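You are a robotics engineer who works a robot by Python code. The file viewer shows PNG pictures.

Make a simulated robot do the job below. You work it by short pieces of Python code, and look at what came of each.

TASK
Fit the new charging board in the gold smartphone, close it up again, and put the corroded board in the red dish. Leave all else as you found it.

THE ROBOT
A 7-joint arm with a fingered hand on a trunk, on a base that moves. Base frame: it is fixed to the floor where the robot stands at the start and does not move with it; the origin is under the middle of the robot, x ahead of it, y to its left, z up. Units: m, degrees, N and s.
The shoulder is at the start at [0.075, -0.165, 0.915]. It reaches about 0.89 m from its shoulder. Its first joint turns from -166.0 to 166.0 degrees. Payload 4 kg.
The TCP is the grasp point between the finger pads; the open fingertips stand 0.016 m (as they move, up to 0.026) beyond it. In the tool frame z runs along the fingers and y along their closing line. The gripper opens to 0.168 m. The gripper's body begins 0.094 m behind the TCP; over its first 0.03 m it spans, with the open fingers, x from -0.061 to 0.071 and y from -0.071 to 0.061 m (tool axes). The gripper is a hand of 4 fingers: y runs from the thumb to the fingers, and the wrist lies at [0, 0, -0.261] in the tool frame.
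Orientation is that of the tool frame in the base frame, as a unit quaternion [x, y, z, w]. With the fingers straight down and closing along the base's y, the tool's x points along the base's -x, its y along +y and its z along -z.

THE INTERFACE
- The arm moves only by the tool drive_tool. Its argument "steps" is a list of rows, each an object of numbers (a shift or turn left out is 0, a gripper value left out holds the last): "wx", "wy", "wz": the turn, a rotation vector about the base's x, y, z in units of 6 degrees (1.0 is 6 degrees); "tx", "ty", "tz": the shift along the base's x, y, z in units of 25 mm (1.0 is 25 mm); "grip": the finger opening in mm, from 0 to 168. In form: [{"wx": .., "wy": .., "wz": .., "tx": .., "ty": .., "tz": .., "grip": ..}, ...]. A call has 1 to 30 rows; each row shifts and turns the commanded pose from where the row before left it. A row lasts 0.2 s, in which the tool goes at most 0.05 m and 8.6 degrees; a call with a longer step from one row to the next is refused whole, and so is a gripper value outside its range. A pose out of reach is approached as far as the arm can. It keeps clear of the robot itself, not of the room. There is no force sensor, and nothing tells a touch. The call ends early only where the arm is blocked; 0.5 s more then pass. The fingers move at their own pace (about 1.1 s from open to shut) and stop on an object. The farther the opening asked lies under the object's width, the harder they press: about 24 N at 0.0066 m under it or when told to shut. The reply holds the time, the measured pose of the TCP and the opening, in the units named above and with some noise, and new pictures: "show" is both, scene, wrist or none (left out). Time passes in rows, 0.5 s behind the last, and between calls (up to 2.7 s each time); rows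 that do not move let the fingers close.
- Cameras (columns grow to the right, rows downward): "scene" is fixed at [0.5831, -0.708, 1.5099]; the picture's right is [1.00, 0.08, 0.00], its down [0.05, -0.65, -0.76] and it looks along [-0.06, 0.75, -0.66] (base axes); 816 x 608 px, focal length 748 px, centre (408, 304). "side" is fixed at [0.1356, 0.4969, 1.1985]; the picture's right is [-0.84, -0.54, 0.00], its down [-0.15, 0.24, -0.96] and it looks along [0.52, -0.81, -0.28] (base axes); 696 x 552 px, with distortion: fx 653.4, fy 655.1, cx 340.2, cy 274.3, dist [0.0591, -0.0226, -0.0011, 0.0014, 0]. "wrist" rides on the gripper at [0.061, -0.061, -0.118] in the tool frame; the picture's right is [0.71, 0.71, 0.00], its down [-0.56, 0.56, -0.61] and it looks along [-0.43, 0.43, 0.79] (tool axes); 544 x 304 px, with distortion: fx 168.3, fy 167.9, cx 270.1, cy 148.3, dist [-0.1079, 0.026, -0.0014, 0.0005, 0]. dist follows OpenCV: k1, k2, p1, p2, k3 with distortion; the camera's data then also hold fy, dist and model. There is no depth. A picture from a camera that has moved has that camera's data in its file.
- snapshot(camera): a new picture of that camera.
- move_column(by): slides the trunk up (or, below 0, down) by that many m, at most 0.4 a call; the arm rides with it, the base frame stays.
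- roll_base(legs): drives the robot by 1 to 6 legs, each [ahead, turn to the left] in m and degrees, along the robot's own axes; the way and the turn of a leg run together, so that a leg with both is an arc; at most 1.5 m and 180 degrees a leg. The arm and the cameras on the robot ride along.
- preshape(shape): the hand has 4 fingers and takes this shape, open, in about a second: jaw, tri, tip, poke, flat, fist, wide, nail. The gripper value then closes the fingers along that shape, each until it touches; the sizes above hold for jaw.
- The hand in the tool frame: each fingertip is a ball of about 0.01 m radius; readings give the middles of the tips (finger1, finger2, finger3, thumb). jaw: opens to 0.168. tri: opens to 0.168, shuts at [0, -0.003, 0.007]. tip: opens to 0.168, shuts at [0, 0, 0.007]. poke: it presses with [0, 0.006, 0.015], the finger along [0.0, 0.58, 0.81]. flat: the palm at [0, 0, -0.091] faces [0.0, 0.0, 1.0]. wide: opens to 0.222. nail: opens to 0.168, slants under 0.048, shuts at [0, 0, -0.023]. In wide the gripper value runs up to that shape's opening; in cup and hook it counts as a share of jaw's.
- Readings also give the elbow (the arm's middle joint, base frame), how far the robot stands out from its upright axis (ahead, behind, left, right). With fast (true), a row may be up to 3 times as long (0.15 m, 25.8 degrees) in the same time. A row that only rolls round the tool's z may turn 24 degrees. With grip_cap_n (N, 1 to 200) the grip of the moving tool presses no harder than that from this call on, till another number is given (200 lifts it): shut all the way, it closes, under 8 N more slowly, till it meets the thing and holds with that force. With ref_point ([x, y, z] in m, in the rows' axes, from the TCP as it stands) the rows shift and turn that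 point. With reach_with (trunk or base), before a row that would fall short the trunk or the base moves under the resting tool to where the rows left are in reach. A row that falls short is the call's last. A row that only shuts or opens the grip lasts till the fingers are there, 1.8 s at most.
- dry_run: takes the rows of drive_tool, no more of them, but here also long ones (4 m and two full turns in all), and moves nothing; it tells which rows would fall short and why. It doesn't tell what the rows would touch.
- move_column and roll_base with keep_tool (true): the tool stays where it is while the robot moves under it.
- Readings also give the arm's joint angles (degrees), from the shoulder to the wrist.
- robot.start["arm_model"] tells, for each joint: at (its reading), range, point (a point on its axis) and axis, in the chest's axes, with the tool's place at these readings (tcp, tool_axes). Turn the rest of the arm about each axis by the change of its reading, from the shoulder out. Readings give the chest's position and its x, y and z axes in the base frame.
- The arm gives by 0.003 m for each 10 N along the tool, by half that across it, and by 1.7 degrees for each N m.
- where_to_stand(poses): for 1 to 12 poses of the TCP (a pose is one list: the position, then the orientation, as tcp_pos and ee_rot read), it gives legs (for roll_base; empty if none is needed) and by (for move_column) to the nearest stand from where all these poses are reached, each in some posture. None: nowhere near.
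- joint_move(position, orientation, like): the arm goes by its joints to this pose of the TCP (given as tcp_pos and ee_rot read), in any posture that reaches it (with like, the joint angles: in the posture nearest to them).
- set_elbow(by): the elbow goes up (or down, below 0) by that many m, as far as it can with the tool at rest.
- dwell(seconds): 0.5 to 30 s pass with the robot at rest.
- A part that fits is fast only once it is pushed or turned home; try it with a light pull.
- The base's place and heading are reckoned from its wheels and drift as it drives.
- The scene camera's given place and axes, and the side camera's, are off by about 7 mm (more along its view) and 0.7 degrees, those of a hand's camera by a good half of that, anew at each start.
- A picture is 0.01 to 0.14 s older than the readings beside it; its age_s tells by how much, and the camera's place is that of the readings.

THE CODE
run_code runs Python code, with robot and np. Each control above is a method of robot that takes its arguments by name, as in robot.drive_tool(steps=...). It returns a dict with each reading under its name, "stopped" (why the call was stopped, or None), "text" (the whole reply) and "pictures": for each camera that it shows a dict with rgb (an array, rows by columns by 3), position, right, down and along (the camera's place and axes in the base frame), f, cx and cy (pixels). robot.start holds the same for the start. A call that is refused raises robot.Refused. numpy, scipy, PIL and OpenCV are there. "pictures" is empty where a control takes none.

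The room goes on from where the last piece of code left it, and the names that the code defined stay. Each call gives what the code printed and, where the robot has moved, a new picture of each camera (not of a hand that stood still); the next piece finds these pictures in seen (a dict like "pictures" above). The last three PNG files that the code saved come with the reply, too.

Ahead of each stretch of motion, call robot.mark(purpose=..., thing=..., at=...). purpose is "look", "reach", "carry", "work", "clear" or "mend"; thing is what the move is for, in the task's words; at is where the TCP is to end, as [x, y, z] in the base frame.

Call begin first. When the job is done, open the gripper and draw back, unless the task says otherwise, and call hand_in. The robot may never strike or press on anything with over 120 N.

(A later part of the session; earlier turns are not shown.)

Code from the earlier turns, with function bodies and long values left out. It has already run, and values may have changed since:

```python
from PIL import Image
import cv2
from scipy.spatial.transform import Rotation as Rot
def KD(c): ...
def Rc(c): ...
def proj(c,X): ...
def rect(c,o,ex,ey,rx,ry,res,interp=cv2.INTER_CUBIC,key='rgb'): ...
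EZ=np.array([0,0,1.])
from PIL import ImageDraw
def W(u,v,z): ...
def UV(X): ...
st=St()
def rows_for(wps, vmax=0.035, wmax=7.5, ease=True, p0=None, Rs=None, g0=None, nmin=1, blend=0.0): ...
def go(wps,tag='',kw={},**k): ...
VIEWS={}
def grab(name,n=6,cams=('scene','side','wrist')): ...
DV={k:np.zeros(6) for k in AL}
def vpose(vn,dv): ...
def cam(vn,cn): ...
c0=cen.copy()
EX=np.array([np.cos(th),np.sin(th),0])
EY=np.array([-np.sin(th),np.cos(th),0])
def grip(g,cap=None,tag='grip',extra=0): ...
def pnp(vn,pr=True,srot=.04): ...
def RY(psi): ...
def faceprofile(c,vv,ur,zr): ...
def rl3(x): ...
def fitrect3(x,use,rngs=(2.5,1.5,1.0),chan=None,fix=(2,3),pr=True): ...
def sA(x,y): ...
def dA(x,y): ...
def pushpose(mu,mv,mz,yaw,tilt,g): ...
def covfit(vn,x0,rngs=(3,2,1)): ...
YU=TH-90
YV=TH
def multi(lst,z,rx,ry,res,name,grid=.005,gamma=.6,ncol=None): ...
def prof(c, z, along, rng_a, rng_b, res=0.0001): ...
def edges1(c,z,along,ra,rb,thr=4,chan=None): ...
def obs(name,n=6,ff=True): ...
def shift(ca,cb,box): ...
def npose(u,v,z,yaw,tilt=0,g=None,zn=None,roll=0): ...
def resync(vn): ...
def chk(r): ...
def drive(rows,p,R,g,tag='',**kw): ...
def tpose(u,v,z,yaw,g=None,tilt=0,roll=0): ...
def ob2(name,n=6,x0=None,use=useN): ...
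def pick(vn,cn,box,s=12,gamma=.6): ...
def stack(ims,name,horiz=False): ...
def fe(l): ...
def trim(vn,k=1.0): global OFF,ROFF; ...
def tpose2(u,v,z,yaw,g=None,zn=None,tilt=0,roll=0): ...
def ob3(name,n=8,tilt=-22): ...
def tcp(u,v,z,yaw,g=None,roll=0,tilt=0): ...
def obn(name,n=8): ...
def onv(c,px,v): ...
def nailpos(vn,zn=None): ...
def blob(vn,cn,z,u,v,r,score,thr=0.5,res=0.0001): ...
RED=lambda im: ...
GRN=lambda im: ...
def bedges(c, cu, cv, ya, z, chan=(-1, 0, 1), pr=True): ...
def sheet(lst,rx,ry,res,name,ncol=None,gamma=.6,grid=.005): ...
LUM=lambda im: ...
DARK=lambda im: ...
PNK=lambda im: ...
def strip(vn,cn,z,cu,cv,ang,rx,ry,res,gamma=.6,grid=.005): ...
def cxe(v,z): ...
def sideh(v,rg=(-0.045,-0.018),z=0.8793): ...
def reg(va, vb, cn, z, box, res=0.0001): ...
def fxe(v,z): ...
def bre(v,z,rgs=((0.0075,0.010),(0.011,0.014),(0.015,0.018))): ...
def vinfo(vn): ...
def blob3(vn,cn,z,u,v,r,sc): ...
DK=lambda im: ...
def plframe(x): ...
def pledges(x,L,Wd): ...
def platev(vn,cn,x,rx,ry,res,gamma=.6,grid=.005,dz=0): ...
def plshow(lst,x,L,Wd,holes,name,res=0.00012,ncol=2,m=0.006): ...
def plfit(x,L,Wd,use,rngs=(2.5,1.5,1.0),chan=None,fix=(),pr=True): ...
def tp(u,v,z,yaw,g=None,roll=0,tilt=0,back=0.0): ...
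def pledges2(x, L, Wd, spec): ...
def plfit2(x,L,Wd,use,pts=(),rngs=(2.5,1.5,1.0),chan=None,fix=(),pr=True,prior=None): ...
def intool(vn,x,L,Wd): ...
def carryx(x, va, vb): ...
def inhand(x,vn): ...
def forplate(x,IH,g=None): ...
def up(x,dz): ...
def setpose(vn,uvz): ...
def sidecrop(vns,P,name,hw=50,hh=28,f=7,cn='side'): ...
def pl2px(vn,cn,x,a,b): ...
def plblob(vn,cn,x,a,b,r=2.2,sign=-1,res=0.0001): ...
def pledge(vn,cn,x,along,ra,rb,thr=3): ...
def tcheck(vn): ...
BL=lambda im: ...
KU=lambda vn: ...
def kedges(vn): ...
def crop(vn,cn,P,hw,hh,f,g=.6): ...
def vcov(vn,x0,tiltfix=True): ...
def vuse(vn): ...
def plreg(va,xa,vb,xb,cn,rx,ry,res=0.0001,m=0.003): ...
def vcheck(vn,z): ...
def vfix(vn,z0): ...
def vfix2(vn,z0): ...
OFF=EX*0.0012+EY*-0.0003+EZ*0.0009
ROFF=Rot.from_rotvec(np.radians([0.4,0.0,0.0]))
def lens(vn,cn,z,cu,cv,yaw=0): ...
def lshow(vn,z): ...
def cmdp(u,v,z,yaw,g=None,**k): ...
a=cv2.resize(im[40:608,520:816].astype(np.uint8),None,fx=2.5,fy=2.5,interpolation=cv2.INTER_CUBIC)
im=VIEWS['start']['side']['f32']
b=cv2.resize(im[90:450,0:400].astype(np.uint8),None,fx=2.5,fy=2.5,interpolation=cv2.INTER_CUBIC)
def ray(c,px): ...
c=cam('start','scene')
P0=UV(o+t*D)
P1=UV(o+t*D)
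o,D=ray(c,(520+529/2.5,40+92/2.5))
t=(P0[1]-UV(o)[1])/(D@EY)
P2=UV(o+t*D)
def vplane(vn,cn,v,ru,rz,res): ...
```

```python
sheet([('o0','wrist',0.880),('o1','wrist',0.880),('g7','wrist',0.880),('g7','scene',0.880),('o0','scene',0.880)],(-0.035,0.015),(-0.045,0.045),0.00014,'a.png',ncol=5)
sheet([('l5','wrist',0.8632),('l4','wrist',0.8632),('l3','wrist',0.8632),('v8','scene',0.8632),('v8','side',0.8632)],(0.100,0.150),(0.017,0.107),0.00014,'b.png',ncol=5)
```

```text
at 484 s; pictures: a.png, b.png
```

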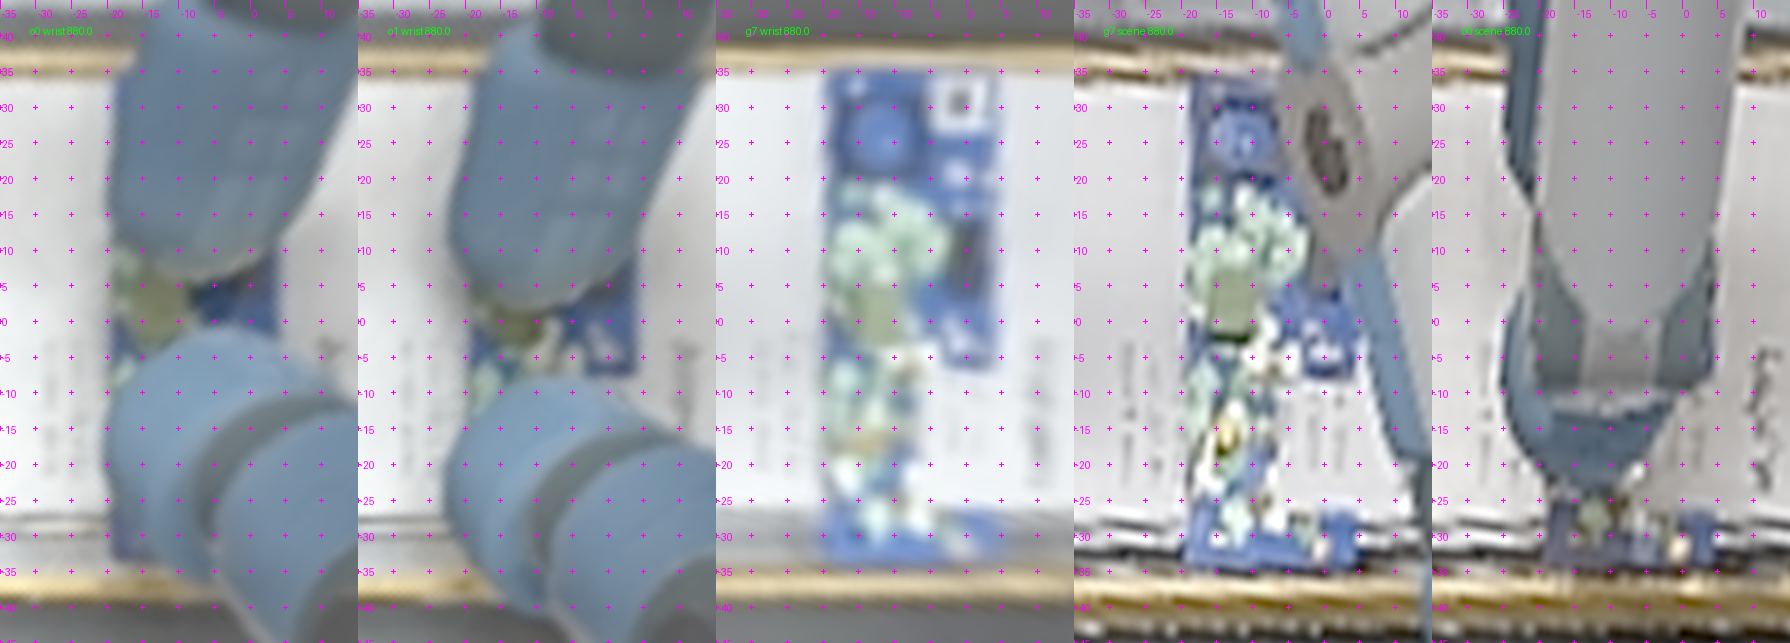

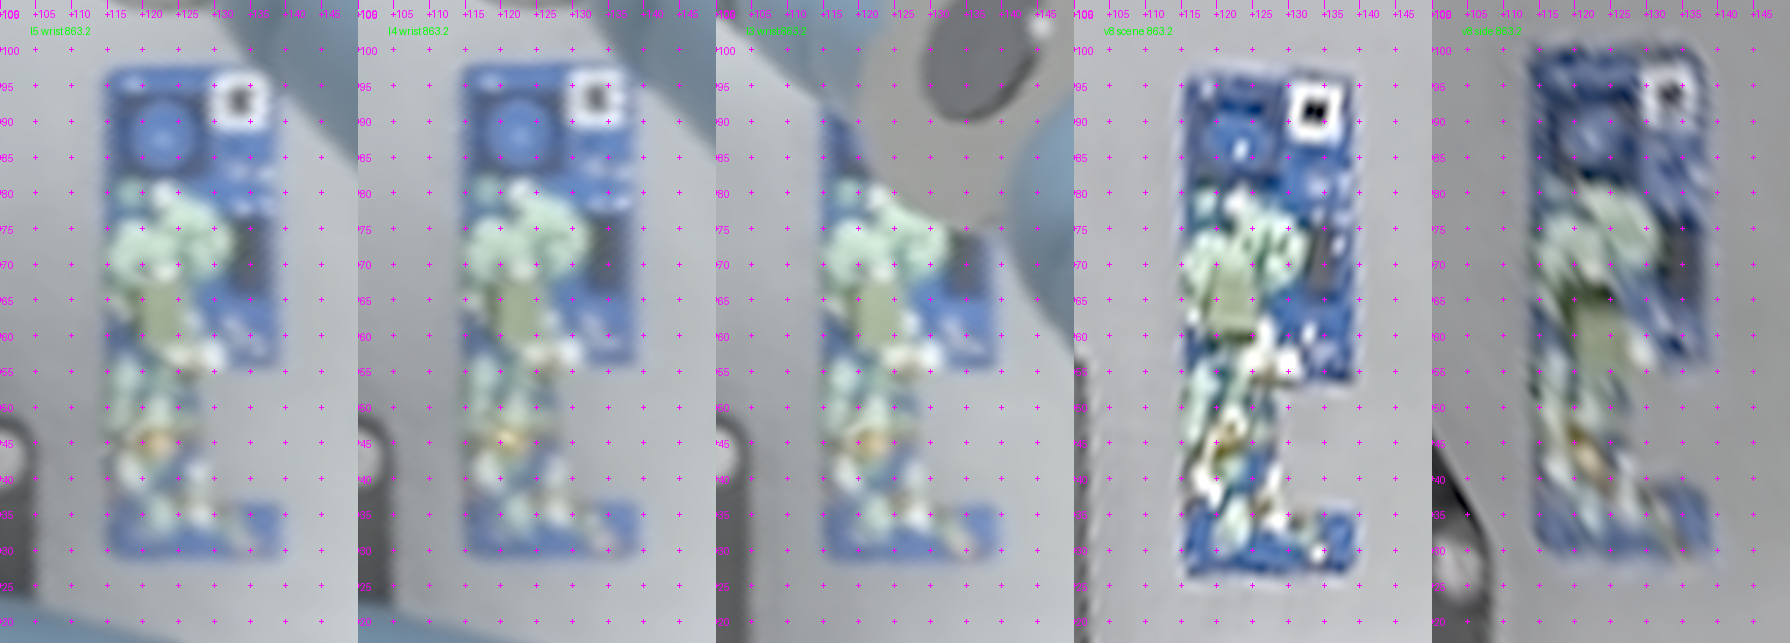

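```python
def idle(w,ext=0.107,dz=-0.0005):
    p,R=w[0]-OFF,ROFF.inv()*w[1]
    return [np.round(UV(p+R.apply([s*ext,0,dz]))*1000,1) for s in (1,-1)]
OFF=np.array([0.0006,0.0002,0.0013]); ROFF=Rot.from_rotvec(np.radians([-0.05,0.25,0.1]))
for t in (2,-2): print(t,idle(tp(0.1204,0.0544,0.8627,YV,tilt=t)))
TL=2 if min(idle(tp(0.1204,0.0544,0.8627,YV,tilt=2)),key=lambda a:a[0])[2]>881.5 else -2
print('TL',TL)
wps=[tcp(0.0635,0.023,0.9115,YU,g=0),tcp(0.104,0.045,0.9125,YV-25,g=11),tp(0.1204,0.0544,0.880,YV,g=11,tilt=TL),tp(0.1204,0.0544,0.8695,YV,g=11,tilt=TL)]
rows,pp,RR,gg=rows_for(wps,vmax=0.014,wmax=7.5); print(len(rows))
print(robot.dry_run(steps=rows)['text'][:400])
robot.mark(purpose='reach',thing='corroded board',at=[float(x) for x in W(0.1204,0.0544,0.8807)])
drive(rows,pp,RR,gg,'to old board')
grab('z0'); pnp('z0'); vinfo('z0')
sheet([('z0','wrist',0.8632),('z0','scene',0.8632),('z0','side',0.8632)],(0.100,0.150),(0.017,0.107),0.0001,'b.png',ncol=3)
lshow('z0',0.886)
```

```text
2 [array([ 14.1,  54.4, 884.9]), array([228. ,  54.4, 877.5])]
-2 [array([ 12.8,  54.4, 877.5]), array([226.7,  54.4, 884.9])]
TL 2
16
every row is in reach
fingertips at the last pose, as now bent (base frame): [[0.521, -0.048, 0.898], [0.631, -0.016, 0.881], [0.749, 0.004, 0.892], [0.634, -0.03, 0.881]]
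to old board t 487.2 stop None uvz [120.5  54.  887.7] err [-1.17 -0.47 -1.09] rot [-0.17 -0.43 -0.12] open 0.0096
   tips [[123.7, -1.2, -11.9], [0.1, 14.7, 6.8], [-123.6, -0.2, -11.9], [-0.2, -14.0, 7.7]]
   j [1.3, 0.3, 23.1, 88.7, 2.3, 70.0, -106.5]
z0 n [('+u', 23), ('+v', 11), ('-v', 1)] rms 0.08 dv [ 0. -0. -0.] [-0.  -1.2 -0.4] sd [0.11 0.15 0.33] 
    TCP [120.59  54.12 888.18] -cmd [-1.07 -0.34 -0.61] rot [-0.34 -0.41 -0.09]
z0 cmd [121.7  54.5 888.8] g 11 pose [120.6  54.1 888.2] dv yaw 0.0 z-axis [-0.034 -0.007] op 0.0096 [[14.7, 6.8], [-14.0, 7.7]]
(array([68.37, 22.99]), np.float64(8.2))
wrist +w [[(5.2, -19), (8.9, 86)], [(8.8, 81)]] -w [(-9.2, -76), (-8.1, 10), (-7.2, -14)]
orig  +w [[(5.3, -14), (8.7, 24)], [(5.3, -11), (9.0, 38)]] -w [(-8.9, -49)]
side +w [[(9.0, -16), (13.0, 32)], [(9.2, -15), (13.3, 42), (17.4, -11)]] orig [[(9.1, -17), (13.0, 33)], [(9.2, -18), (13.3, 45), (17.5, -13)]]
at 487 s; pictures: scene, wrist, side, b.png, a.png
```

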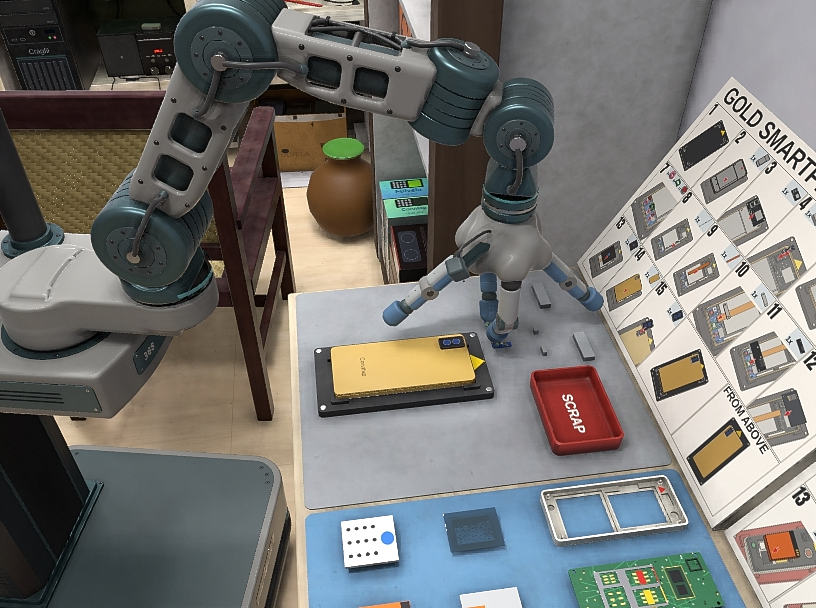

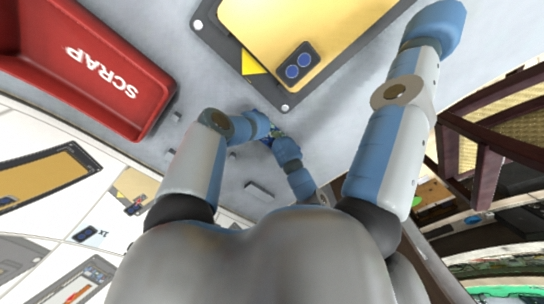

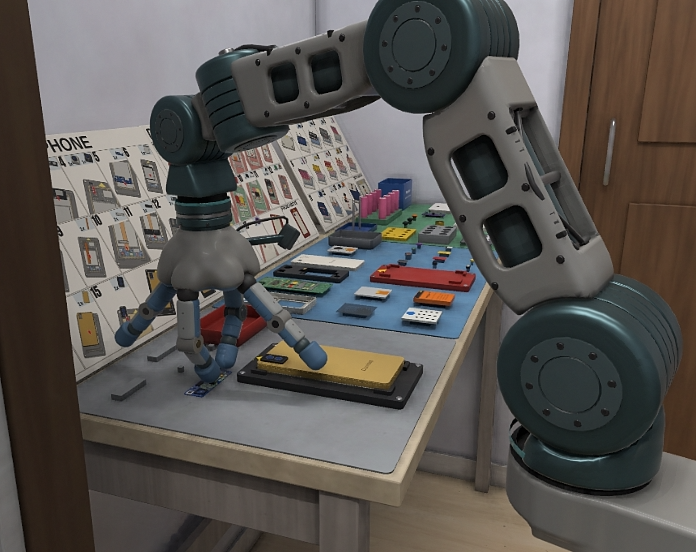

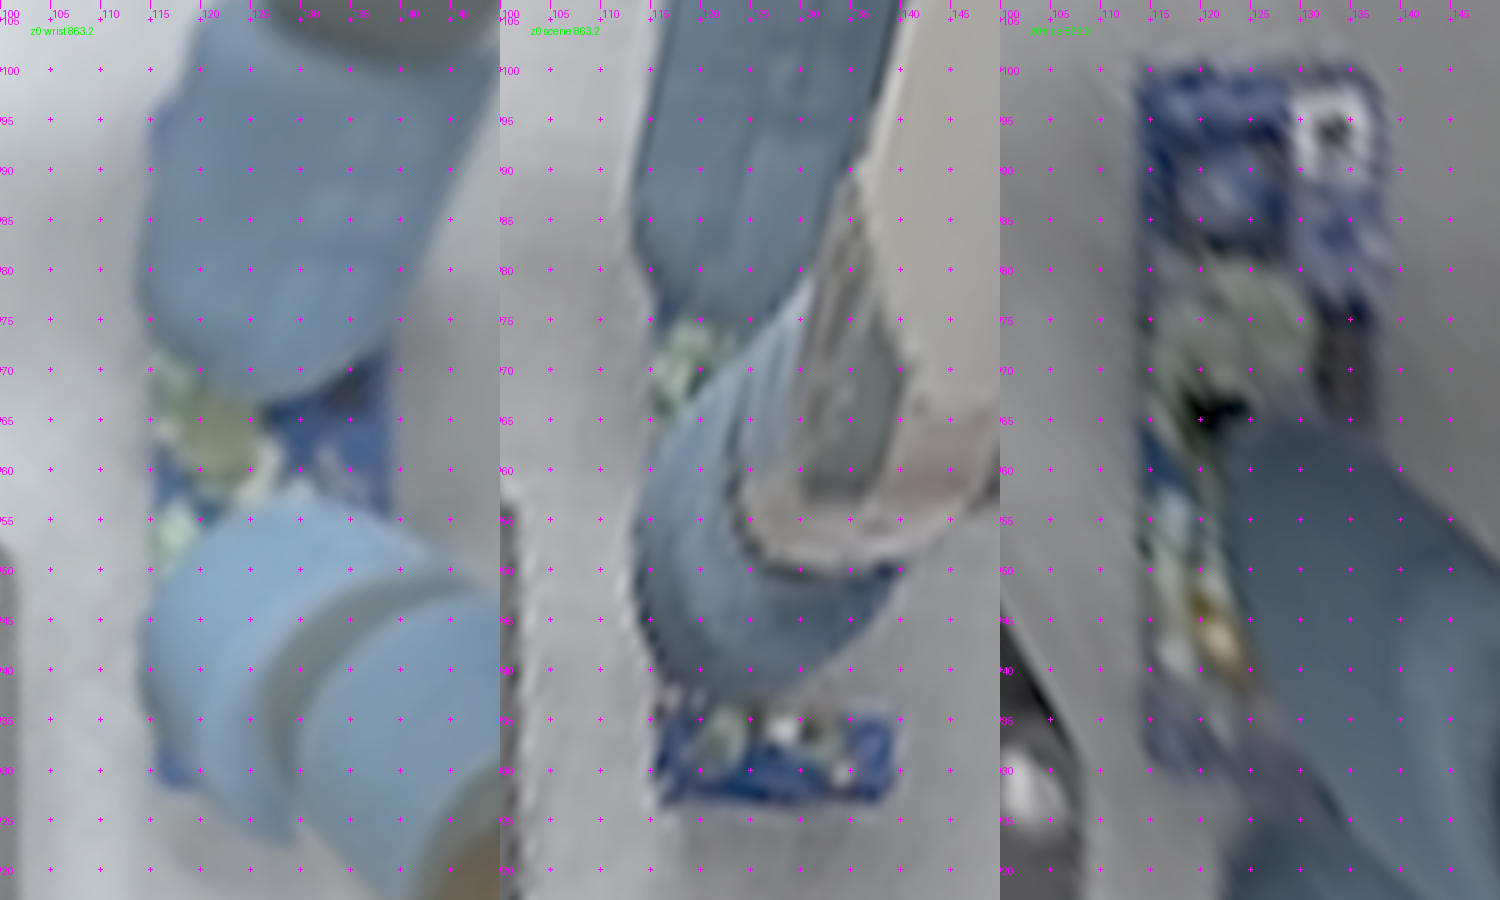

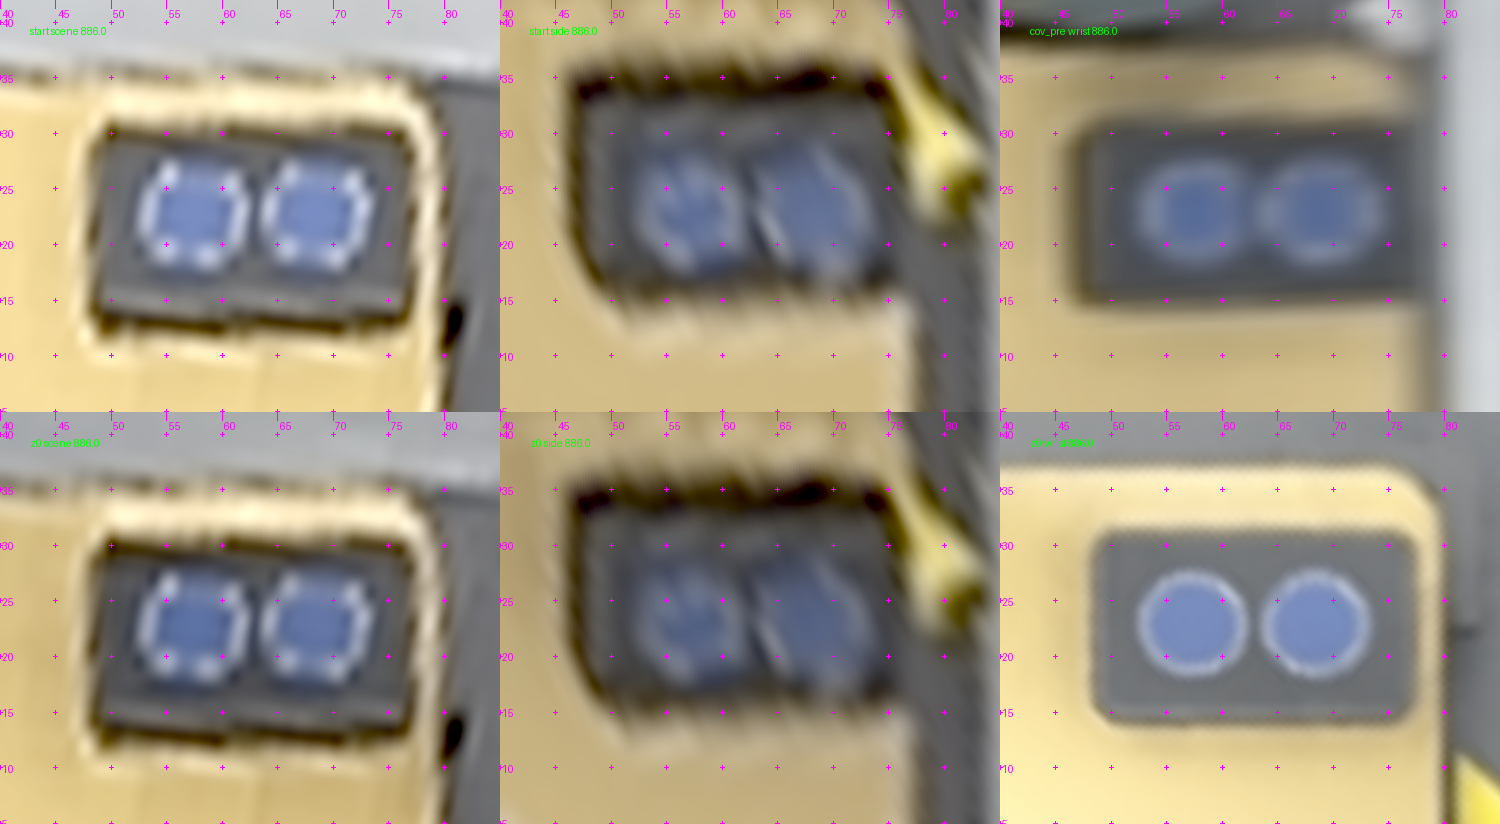

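```python
robot.mark(purpose='reach',thing='corroded board',at=[float(x) for x in W(0.121,0.0546,0.8807)])
p=st.p+EX*0.0005+EY*0.0006; p[2]=0.8816
go([(p,None,None)],'down',vmax=0.005)
grab('z1'); pnp('z1'); vinfo('z1')
sheet([('z1','wrist',0.8632),('z1','scene',0.8632),('z1','side',0.8632)],(0.100,0.150),(0.017,0.107),0.0001,'b.png',ncol=3)
```

```text
down t 488.2 stop None uvz [122.   54.9 881.1] err [-0.14 -0.19 -0.5 ] rot [-0.17 -0.43 -0.12] open 0.0101
   tips [[123.7, -1.2, -11.9], [-0.2, 12.8, 6.4], [-123.6, -0.2, -11.9], [-0.2, -14.0, 7.7]]
   j [1.3, 0.4, 23.5, 89.4, 2.1, 68.8, -106.3]
z1 n [('+u', 24), ('+v', 12), ('-v', 1)] rms 0.11 dv [-0.   -0.    0.01] [ 0.1 -1.8 -0.4] sd [0.11 0.14 0.31] 
    TCP [120.51  54.32 881.78] -cmd [-1.65 -0.74  0.18] rot [-0.2  -0.5  -0.21]
z1 cmd [122.2  55.1 881.6] g 11 pose [120.5  54.3 881.8] dv yaw -0.1 z-axis [-0.032 -0.005] op 0.0101 [[12.8, 6.4], [-14.0, 7.7]]
at 488 s; pictures: scene, wrist, side, b.png
```

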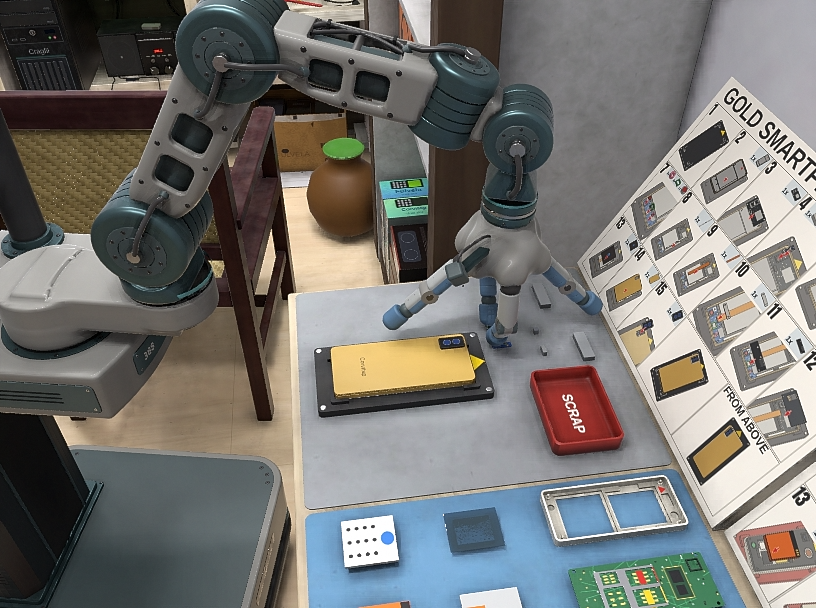

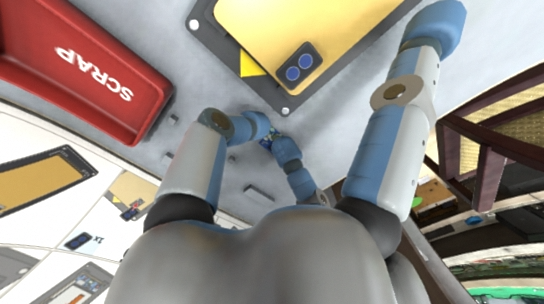

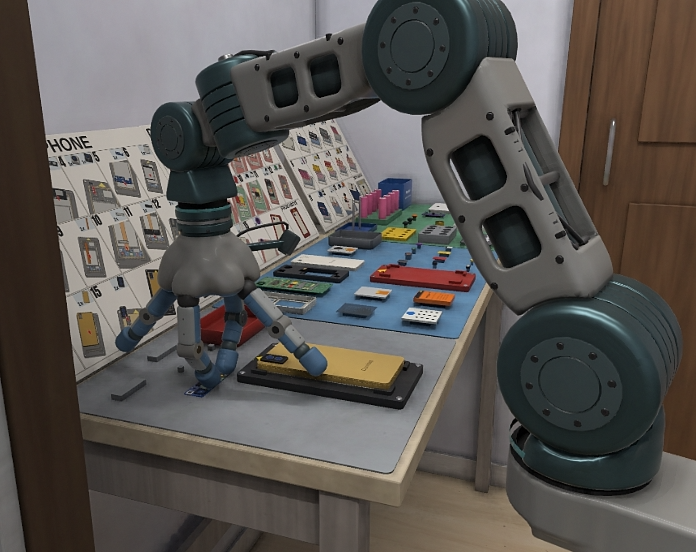

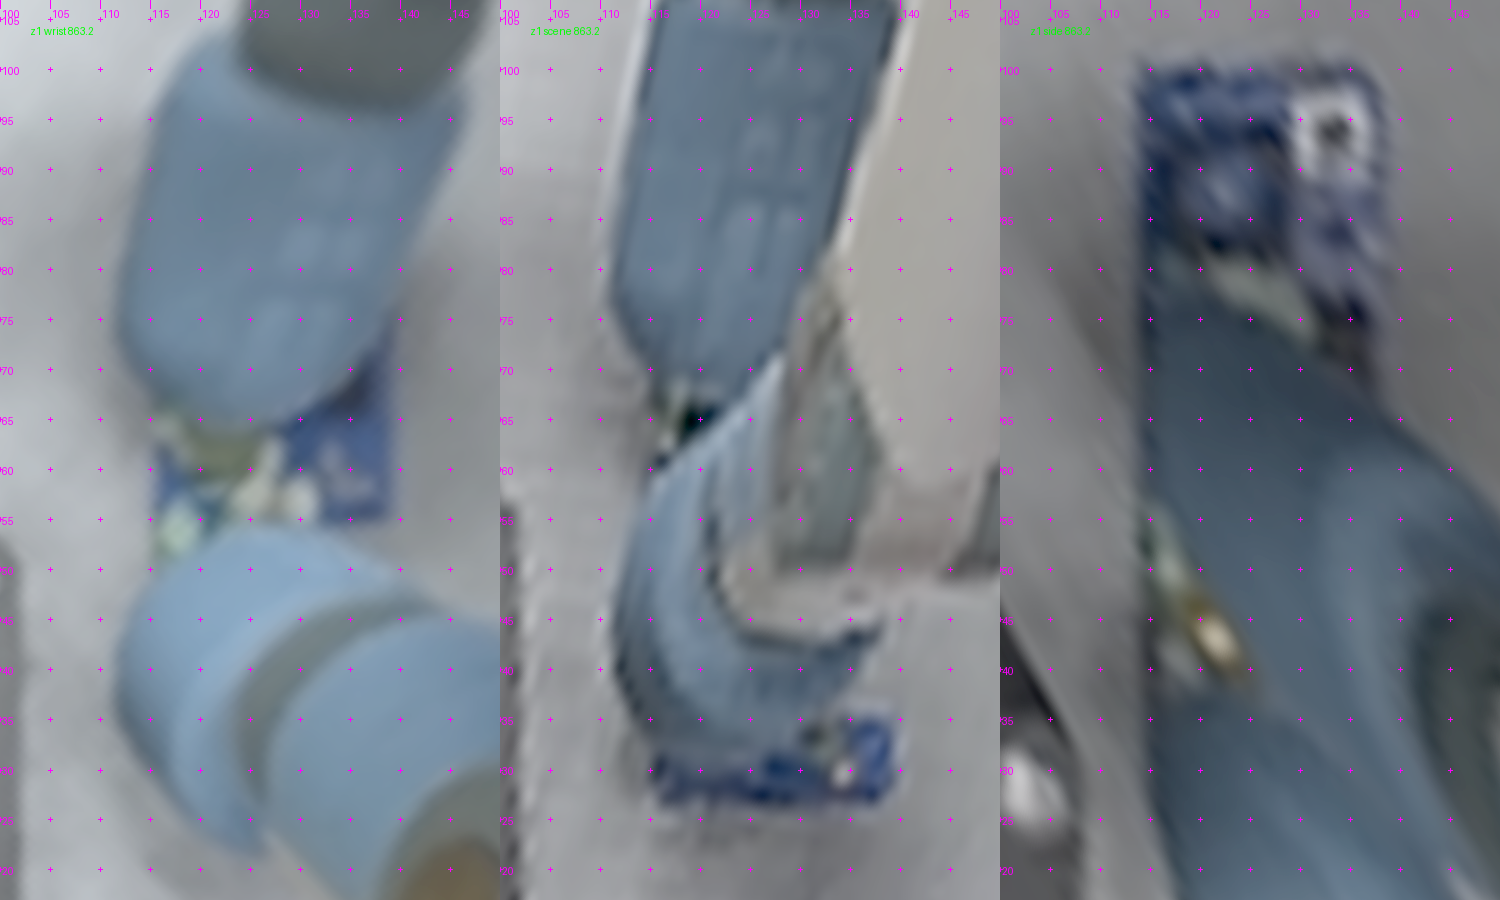

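```python
robot.mark(purpose='carry',thing='corroded board',at=[float(x) for x in W(0.121,0.0546,0.893)])
grip(0,4,'pinch',extra=2)
p=st.p.copy(); p[2]=0.8945
go([(p,None,None)],'lift',vmax=0.006)
grab('z2'); pnp('z2'); vinfo('z2')
zb=UV(vpose('z2',DV['z2'])[0])[2]-0.0185
sheet([('z2','wrist',zb),('z2','scene',zb),('z2','side',zb)],(0.100,0.150),(0.017,0.107),0.0001,'b.png',ncol=3)
```

```text
pinch t 489.7 stop None uvz [122.   54.9 881.6] err [-0.14 -0.19  0.  ] rot [-0.17 -0.43 -0.12] open 0.0025
   tips [[110.0, 0.4, -1.2], [-0.2, 11.2, 6.3], [-113.5, -0.1, -3.5], [-0.1, -11.3, 6.3]]
   j [1.3, 0.4, 23.4, 89.4, 2.0, 68.9, -106.2]
lift t 491.2 stop None uvz [122.4  54.  893.7] err [ 0.27 -1.1  -0.8 ] rot [-0.17 -0.43 -0.12] open 0.0028
   tips [[105.4, 0.5, 0.5], [0.8, 12.4, 7.0], [-113.8, 0.3, -3.7], [-0.1, -11.3, 6.3]]
   j [1.3, 0.2, 23.0, 87.7, 2.4, 71.1, -106.5]
z2 n [('+u', 22), ('+v', 11), ('-v', 1)] rms 0.11 dv [-0.  0. -0.] [-1.1 -1.9 -1. ] sd [0.11 0.15 0.35] 
    TCP [121.48  54.07 893.88] -cmd [-0.68 -0.99 -0.62] rot [-0.19 -0.42 -0.17]
z2 cmd [122.2  55.1 894.5] g 0 pose [121.5  54.1 893.9] dv yaw -0.1 z-axis [-0.033 -0.005] op 0.0028 [[12.4, 7.0], [-11.3, 6.3]]
at 491 s; pictures: scene, wrist, side, b.png
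```

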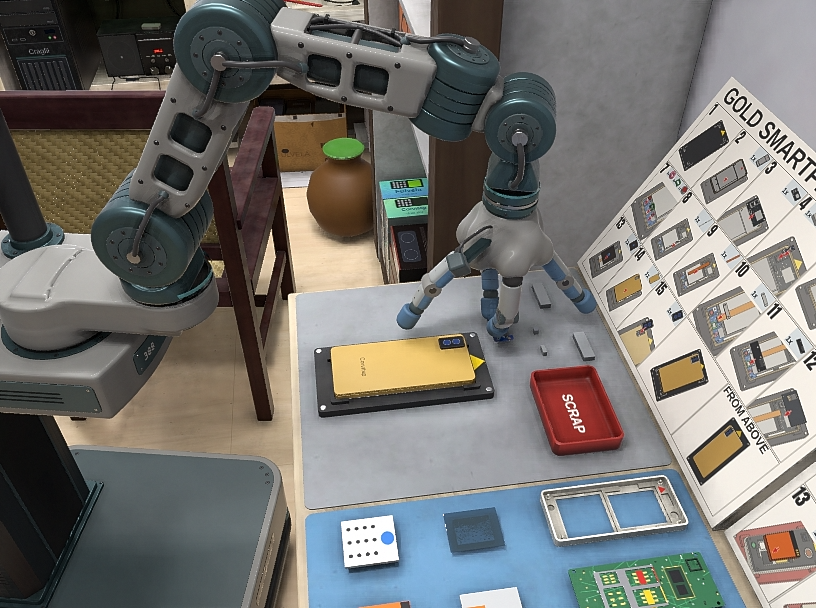

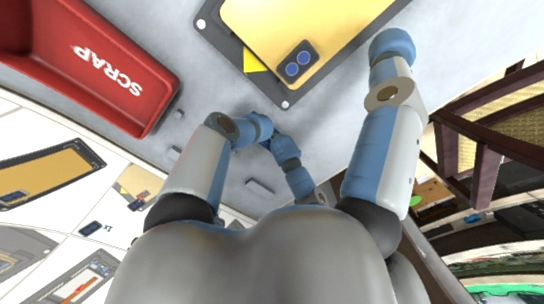

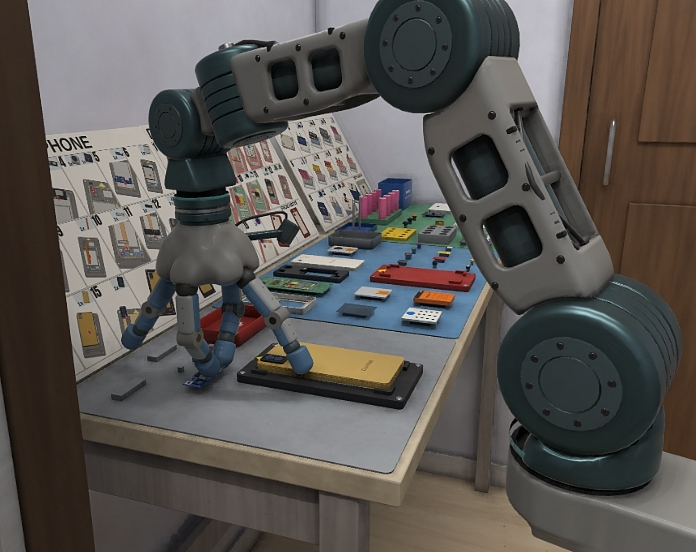

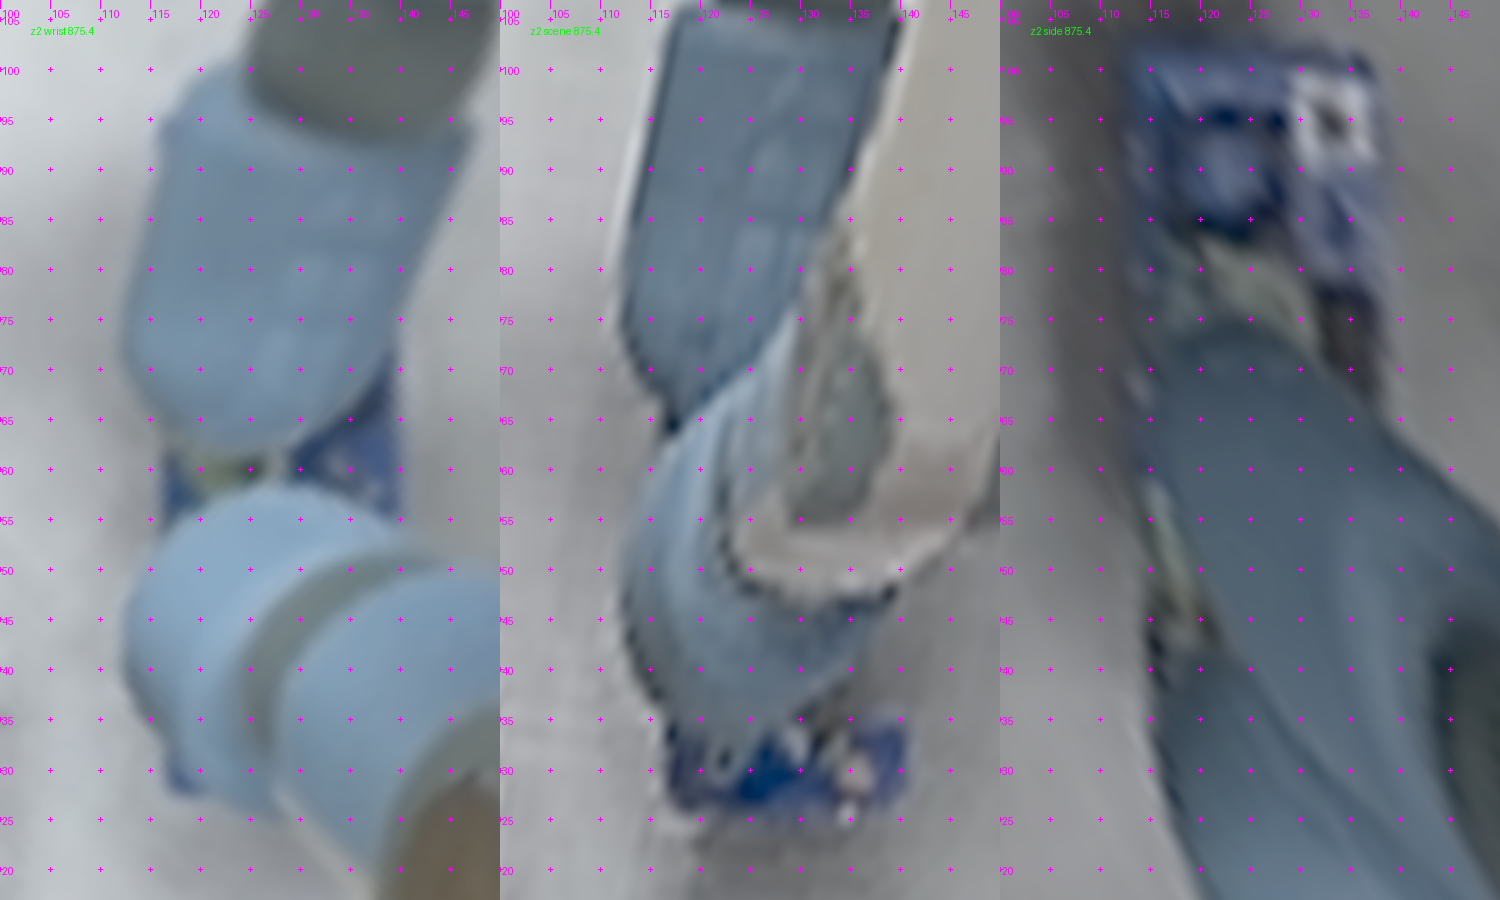

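```python
def pclear(P):
    q=UV(P); return ((0.2707+(q[2]-0.861)*np.tan(np.radians(29.7)))-q[0])*np.cos(np.radians(29.7))-0.010
TH_D=38
wps=[tp(0.130,0.036,0.895,YV+5,tilt=1.2),tp(0.172,-0.070,0.899,YV+TH_D-5,tilt=-2.5),tp(0.1795,-0.089,0.890,YV+TH_D,tilt=-3)]
rows,pp,RR,gg=rows_for(wps,vmax=0.02,wmax=6); print(len(rows))
p,R=st.p.copy(),st.R
for r_ in rows:
    p=p+0.025*np.array([r_['tx'],r_['ty'],r_['tz']]); R=Rot.from_rotvec(np.radians(6*np.array([r_['wx'],r_['wy'],r_['wz']])))*R
    a=[p-OFF+R.apply([s*0.114,0,-0.003]) for s in (1,-1)]
    print(np.round(UV(p-OFF)*1000),[np.round(UV(x)*1000) for x in a],round(min(pclear(x) for x in a)*1000,1))
wf=tp(0.1795,-0.089,0.8655,YV+TH_D,tilt=-3)
for ext,dz in ((0.105,0.001),(0.114,-0.003),(0.124,-0.0125)):
    a=[wf[0]-OFF+wf[1].apply([s*ext,0,dz]) for s in (1,-1)]; print([np.round(UV(x)*1000,1) for x in a],round(min(pclear(x) for x in a)*1000,1))
rows2,_,_,_=rows_for([wf],p0=pp,Rs=RR,vmax=0.008)
print(robot.dry_run(steps=rows+rows2)['text'][:600])
sheet([('z2','wrist',0.8835),('z2','scene',0.8835),('z2','side',0.8835)],(0.130,0.230),(-0.150,-0.025),0.00017,'b.png',ncol=3)
```

```text
11
[124.  50. 898.] [array([ 10.,  47., 905.]), array([238.,  53., 897.])] 36.5
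[128.  41. 908.] [array([ 15.,  33., 915.]), array([242.,  48., 908.])] 38.2
[134.  25. 913.] [array([ 22.,  10., 919.]), array([247.,  41., 914.])] 36.6
[141.   8. 914.] [array([ 30., -16., 918.]), array([252.,  33., 916.])] 33.2
[148.  -9. 915.] [array([ 38., -42., 917.]), array([257.,  24., 918.])] 30.4
[154. -26. 915.] [array([ 48., -67., 917.]), array([260.,  16., 920.])] 28.1
[161. -43. 916.] [array([ 58., -92., 916.]), array([263.,   7., 922.])] 26.5
[167. -60. 917.] [array([  69., -117.,  916.]), array([266.,  -2., 923.])] 25.4
[174. -76. 914.] [array([  80., -141.,  912.]), array([267., -12., 922.])] 23.3
[177. -86. 910.] [array([  86., -154.,  907.]), array([268., -17., 918.])] 20.7
[179. -90. 908.] [array([  89., -160.,  905.]), array([268., -19., 917.])] 19.6
[array([  96.3, -154.2,  877.3]), array([261.3, -24.8, 887.6])] 11.3
[array([  89. , -159.9,  880.9]), array([268.3, -19.4, 892. ])] 7.5
[array([  80.8, -166.4,  889.9]), array([275.8, -13.6, 902. ])] 5.9
every row is in reach
fingertips at the last pose, as now bent (base frame): [[0.654, -0.232, 0.878], [0.711, -0.142, 0.877], [0.793, -0.062, 0.894], [0.73, -0.157, 0.877]]
at 491 s; pictures: scene, wrist, side, b.png
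```

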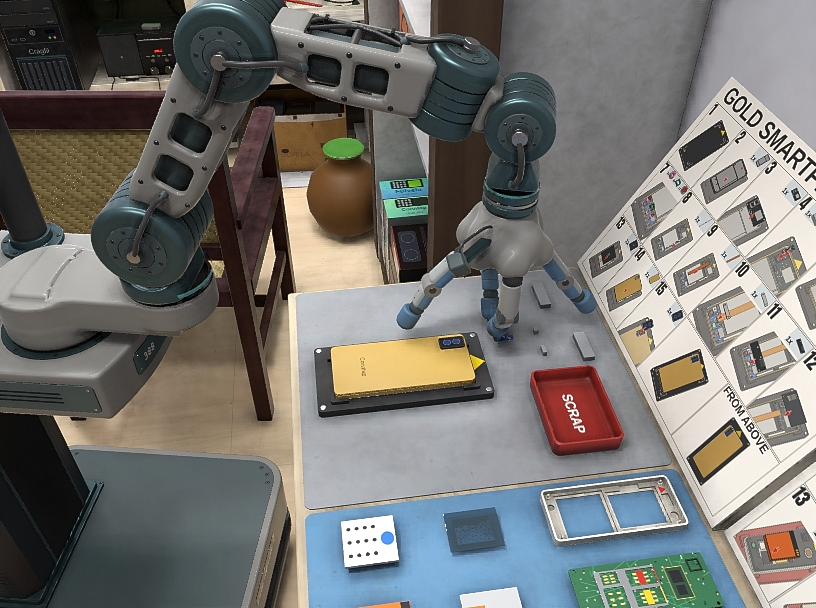

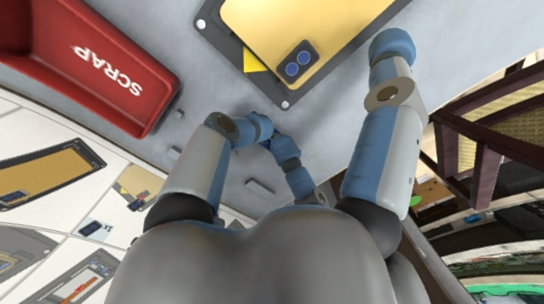

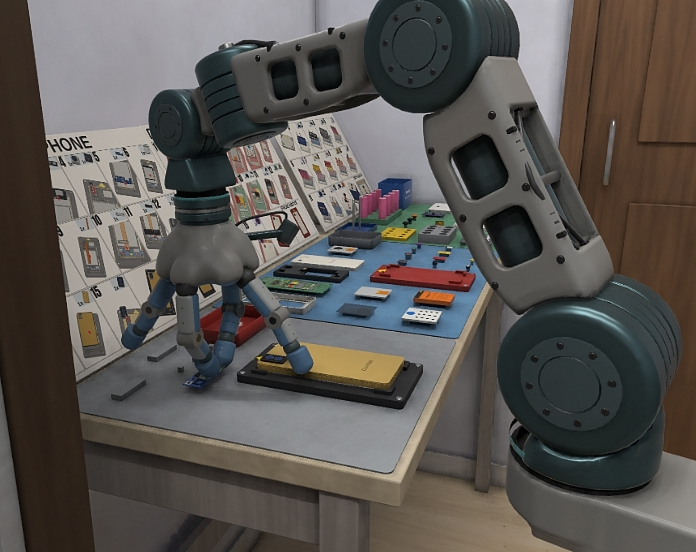

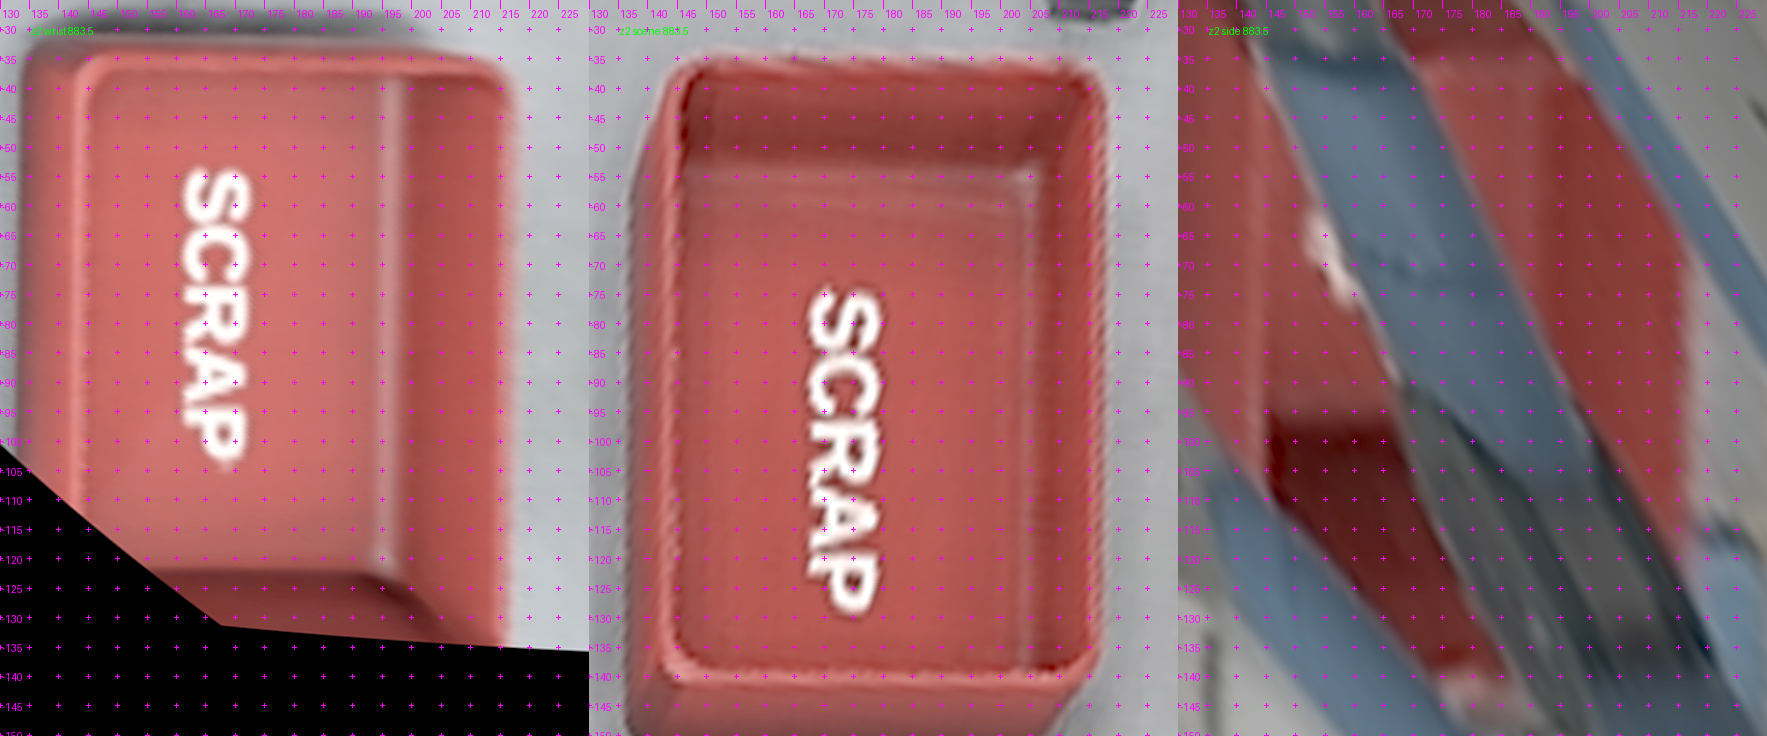

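```python
for z in (0.863,0.865,0.867):
    A=rect(cam('z2','scene'),np.array([c0[0],c0[1],z]),EX,EY,(0.168,0.192),(-0.12,-0.055),0.0001,key='f32').astype(np.float32)
    B=rect(cam('z2','wrist'),np.array([c0[0],c0[1],z]),EX,EY,(0.162,0.198),(-0.126,-0.049),0.0001,key='f32').astype(np.float32)
    M=cv2.matchTemplate(B[...,1],A[...,1],cv2.TM_CCOEFF_NORMED); _,mx,_,loc=cv2.minMaxLoc(M); print(z,loc[0]*.1-6,-(loc[1]*.1-6),round(mx,2))
TH_D=36
wps=[tp(0.130,0.036,0.895,YV+5,tilt=1.2),tp(0.172,-0.070,0.899,YV+TH_D-5,tilt=-2.5),tp(0.1782,-0.089,0.8895,YV+TH_D,tilt=-3.5)]
robot.mark(purpose='carry',thing='corroded board',at=[float(x) for x in W(0.178,-0.089,0.8845)])
go(wps,'carry',vmax=0.02,wmax=6)
grab('z3'); 
try: pnp('z3')
except Exception as e: print('pnp',e)
vinfo('z3')
sheet([('z3','wrist',0.8885),('z3','scene',0.8885),('z3','side',0.8885),('z3','wrist',0.8835),('z3','scene',0.8835),('z3','side',0.8835)],(0.130,0.230),(-0.150,-0.025),0.00017,'b.png',ncol=3)
```

```text
0.863 0.9000000000000004 -4.0 0.96
0.865 0.20000000000000018 -1.4000000000000004 0.97
0.867 -0.5 1.2999999999999998 0.97
carry t 495.8 stop None uvz [177.9 -89.8 907.7] err [ 0.   -0.17 -1.07] rot [-0.05 -0.19 -0.2 ] open 0.0028
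   tips [[105.4, 0.5, 0.5], [0.8, 12.4, 7.0], [-113.8, 0.3, -3.7], [-0.1, -11.3, 6.3]]
   j [38.8, -34.9, 63.5, 15.8, 17.4, 98.9, -159.8]
z3 n [('+u', 15), ('-u', 4), ('-v', 15)] rms 0.13 dv [-0.   -0.01  0.  ] [ 0.5 -0.1 -0.8] sd [0.24 0.26 0.3 ] 
    TCP [176.67 -90.25 907.2 ] -cmd [-1.27 -0.67 -1.57] rot [-0.05 -0.28 -0.17]
z3 cmd [177.9 -89.6 908.8] g 0 pose [176.7 -90.2 907.2] dv yaw 35.9 z-axis [0.05  0.034] op 0.0028 [[12.4, 7.0], [-11.3, 6.3]]
at 496 s; pictures: scene, wrist, side, b.png
```

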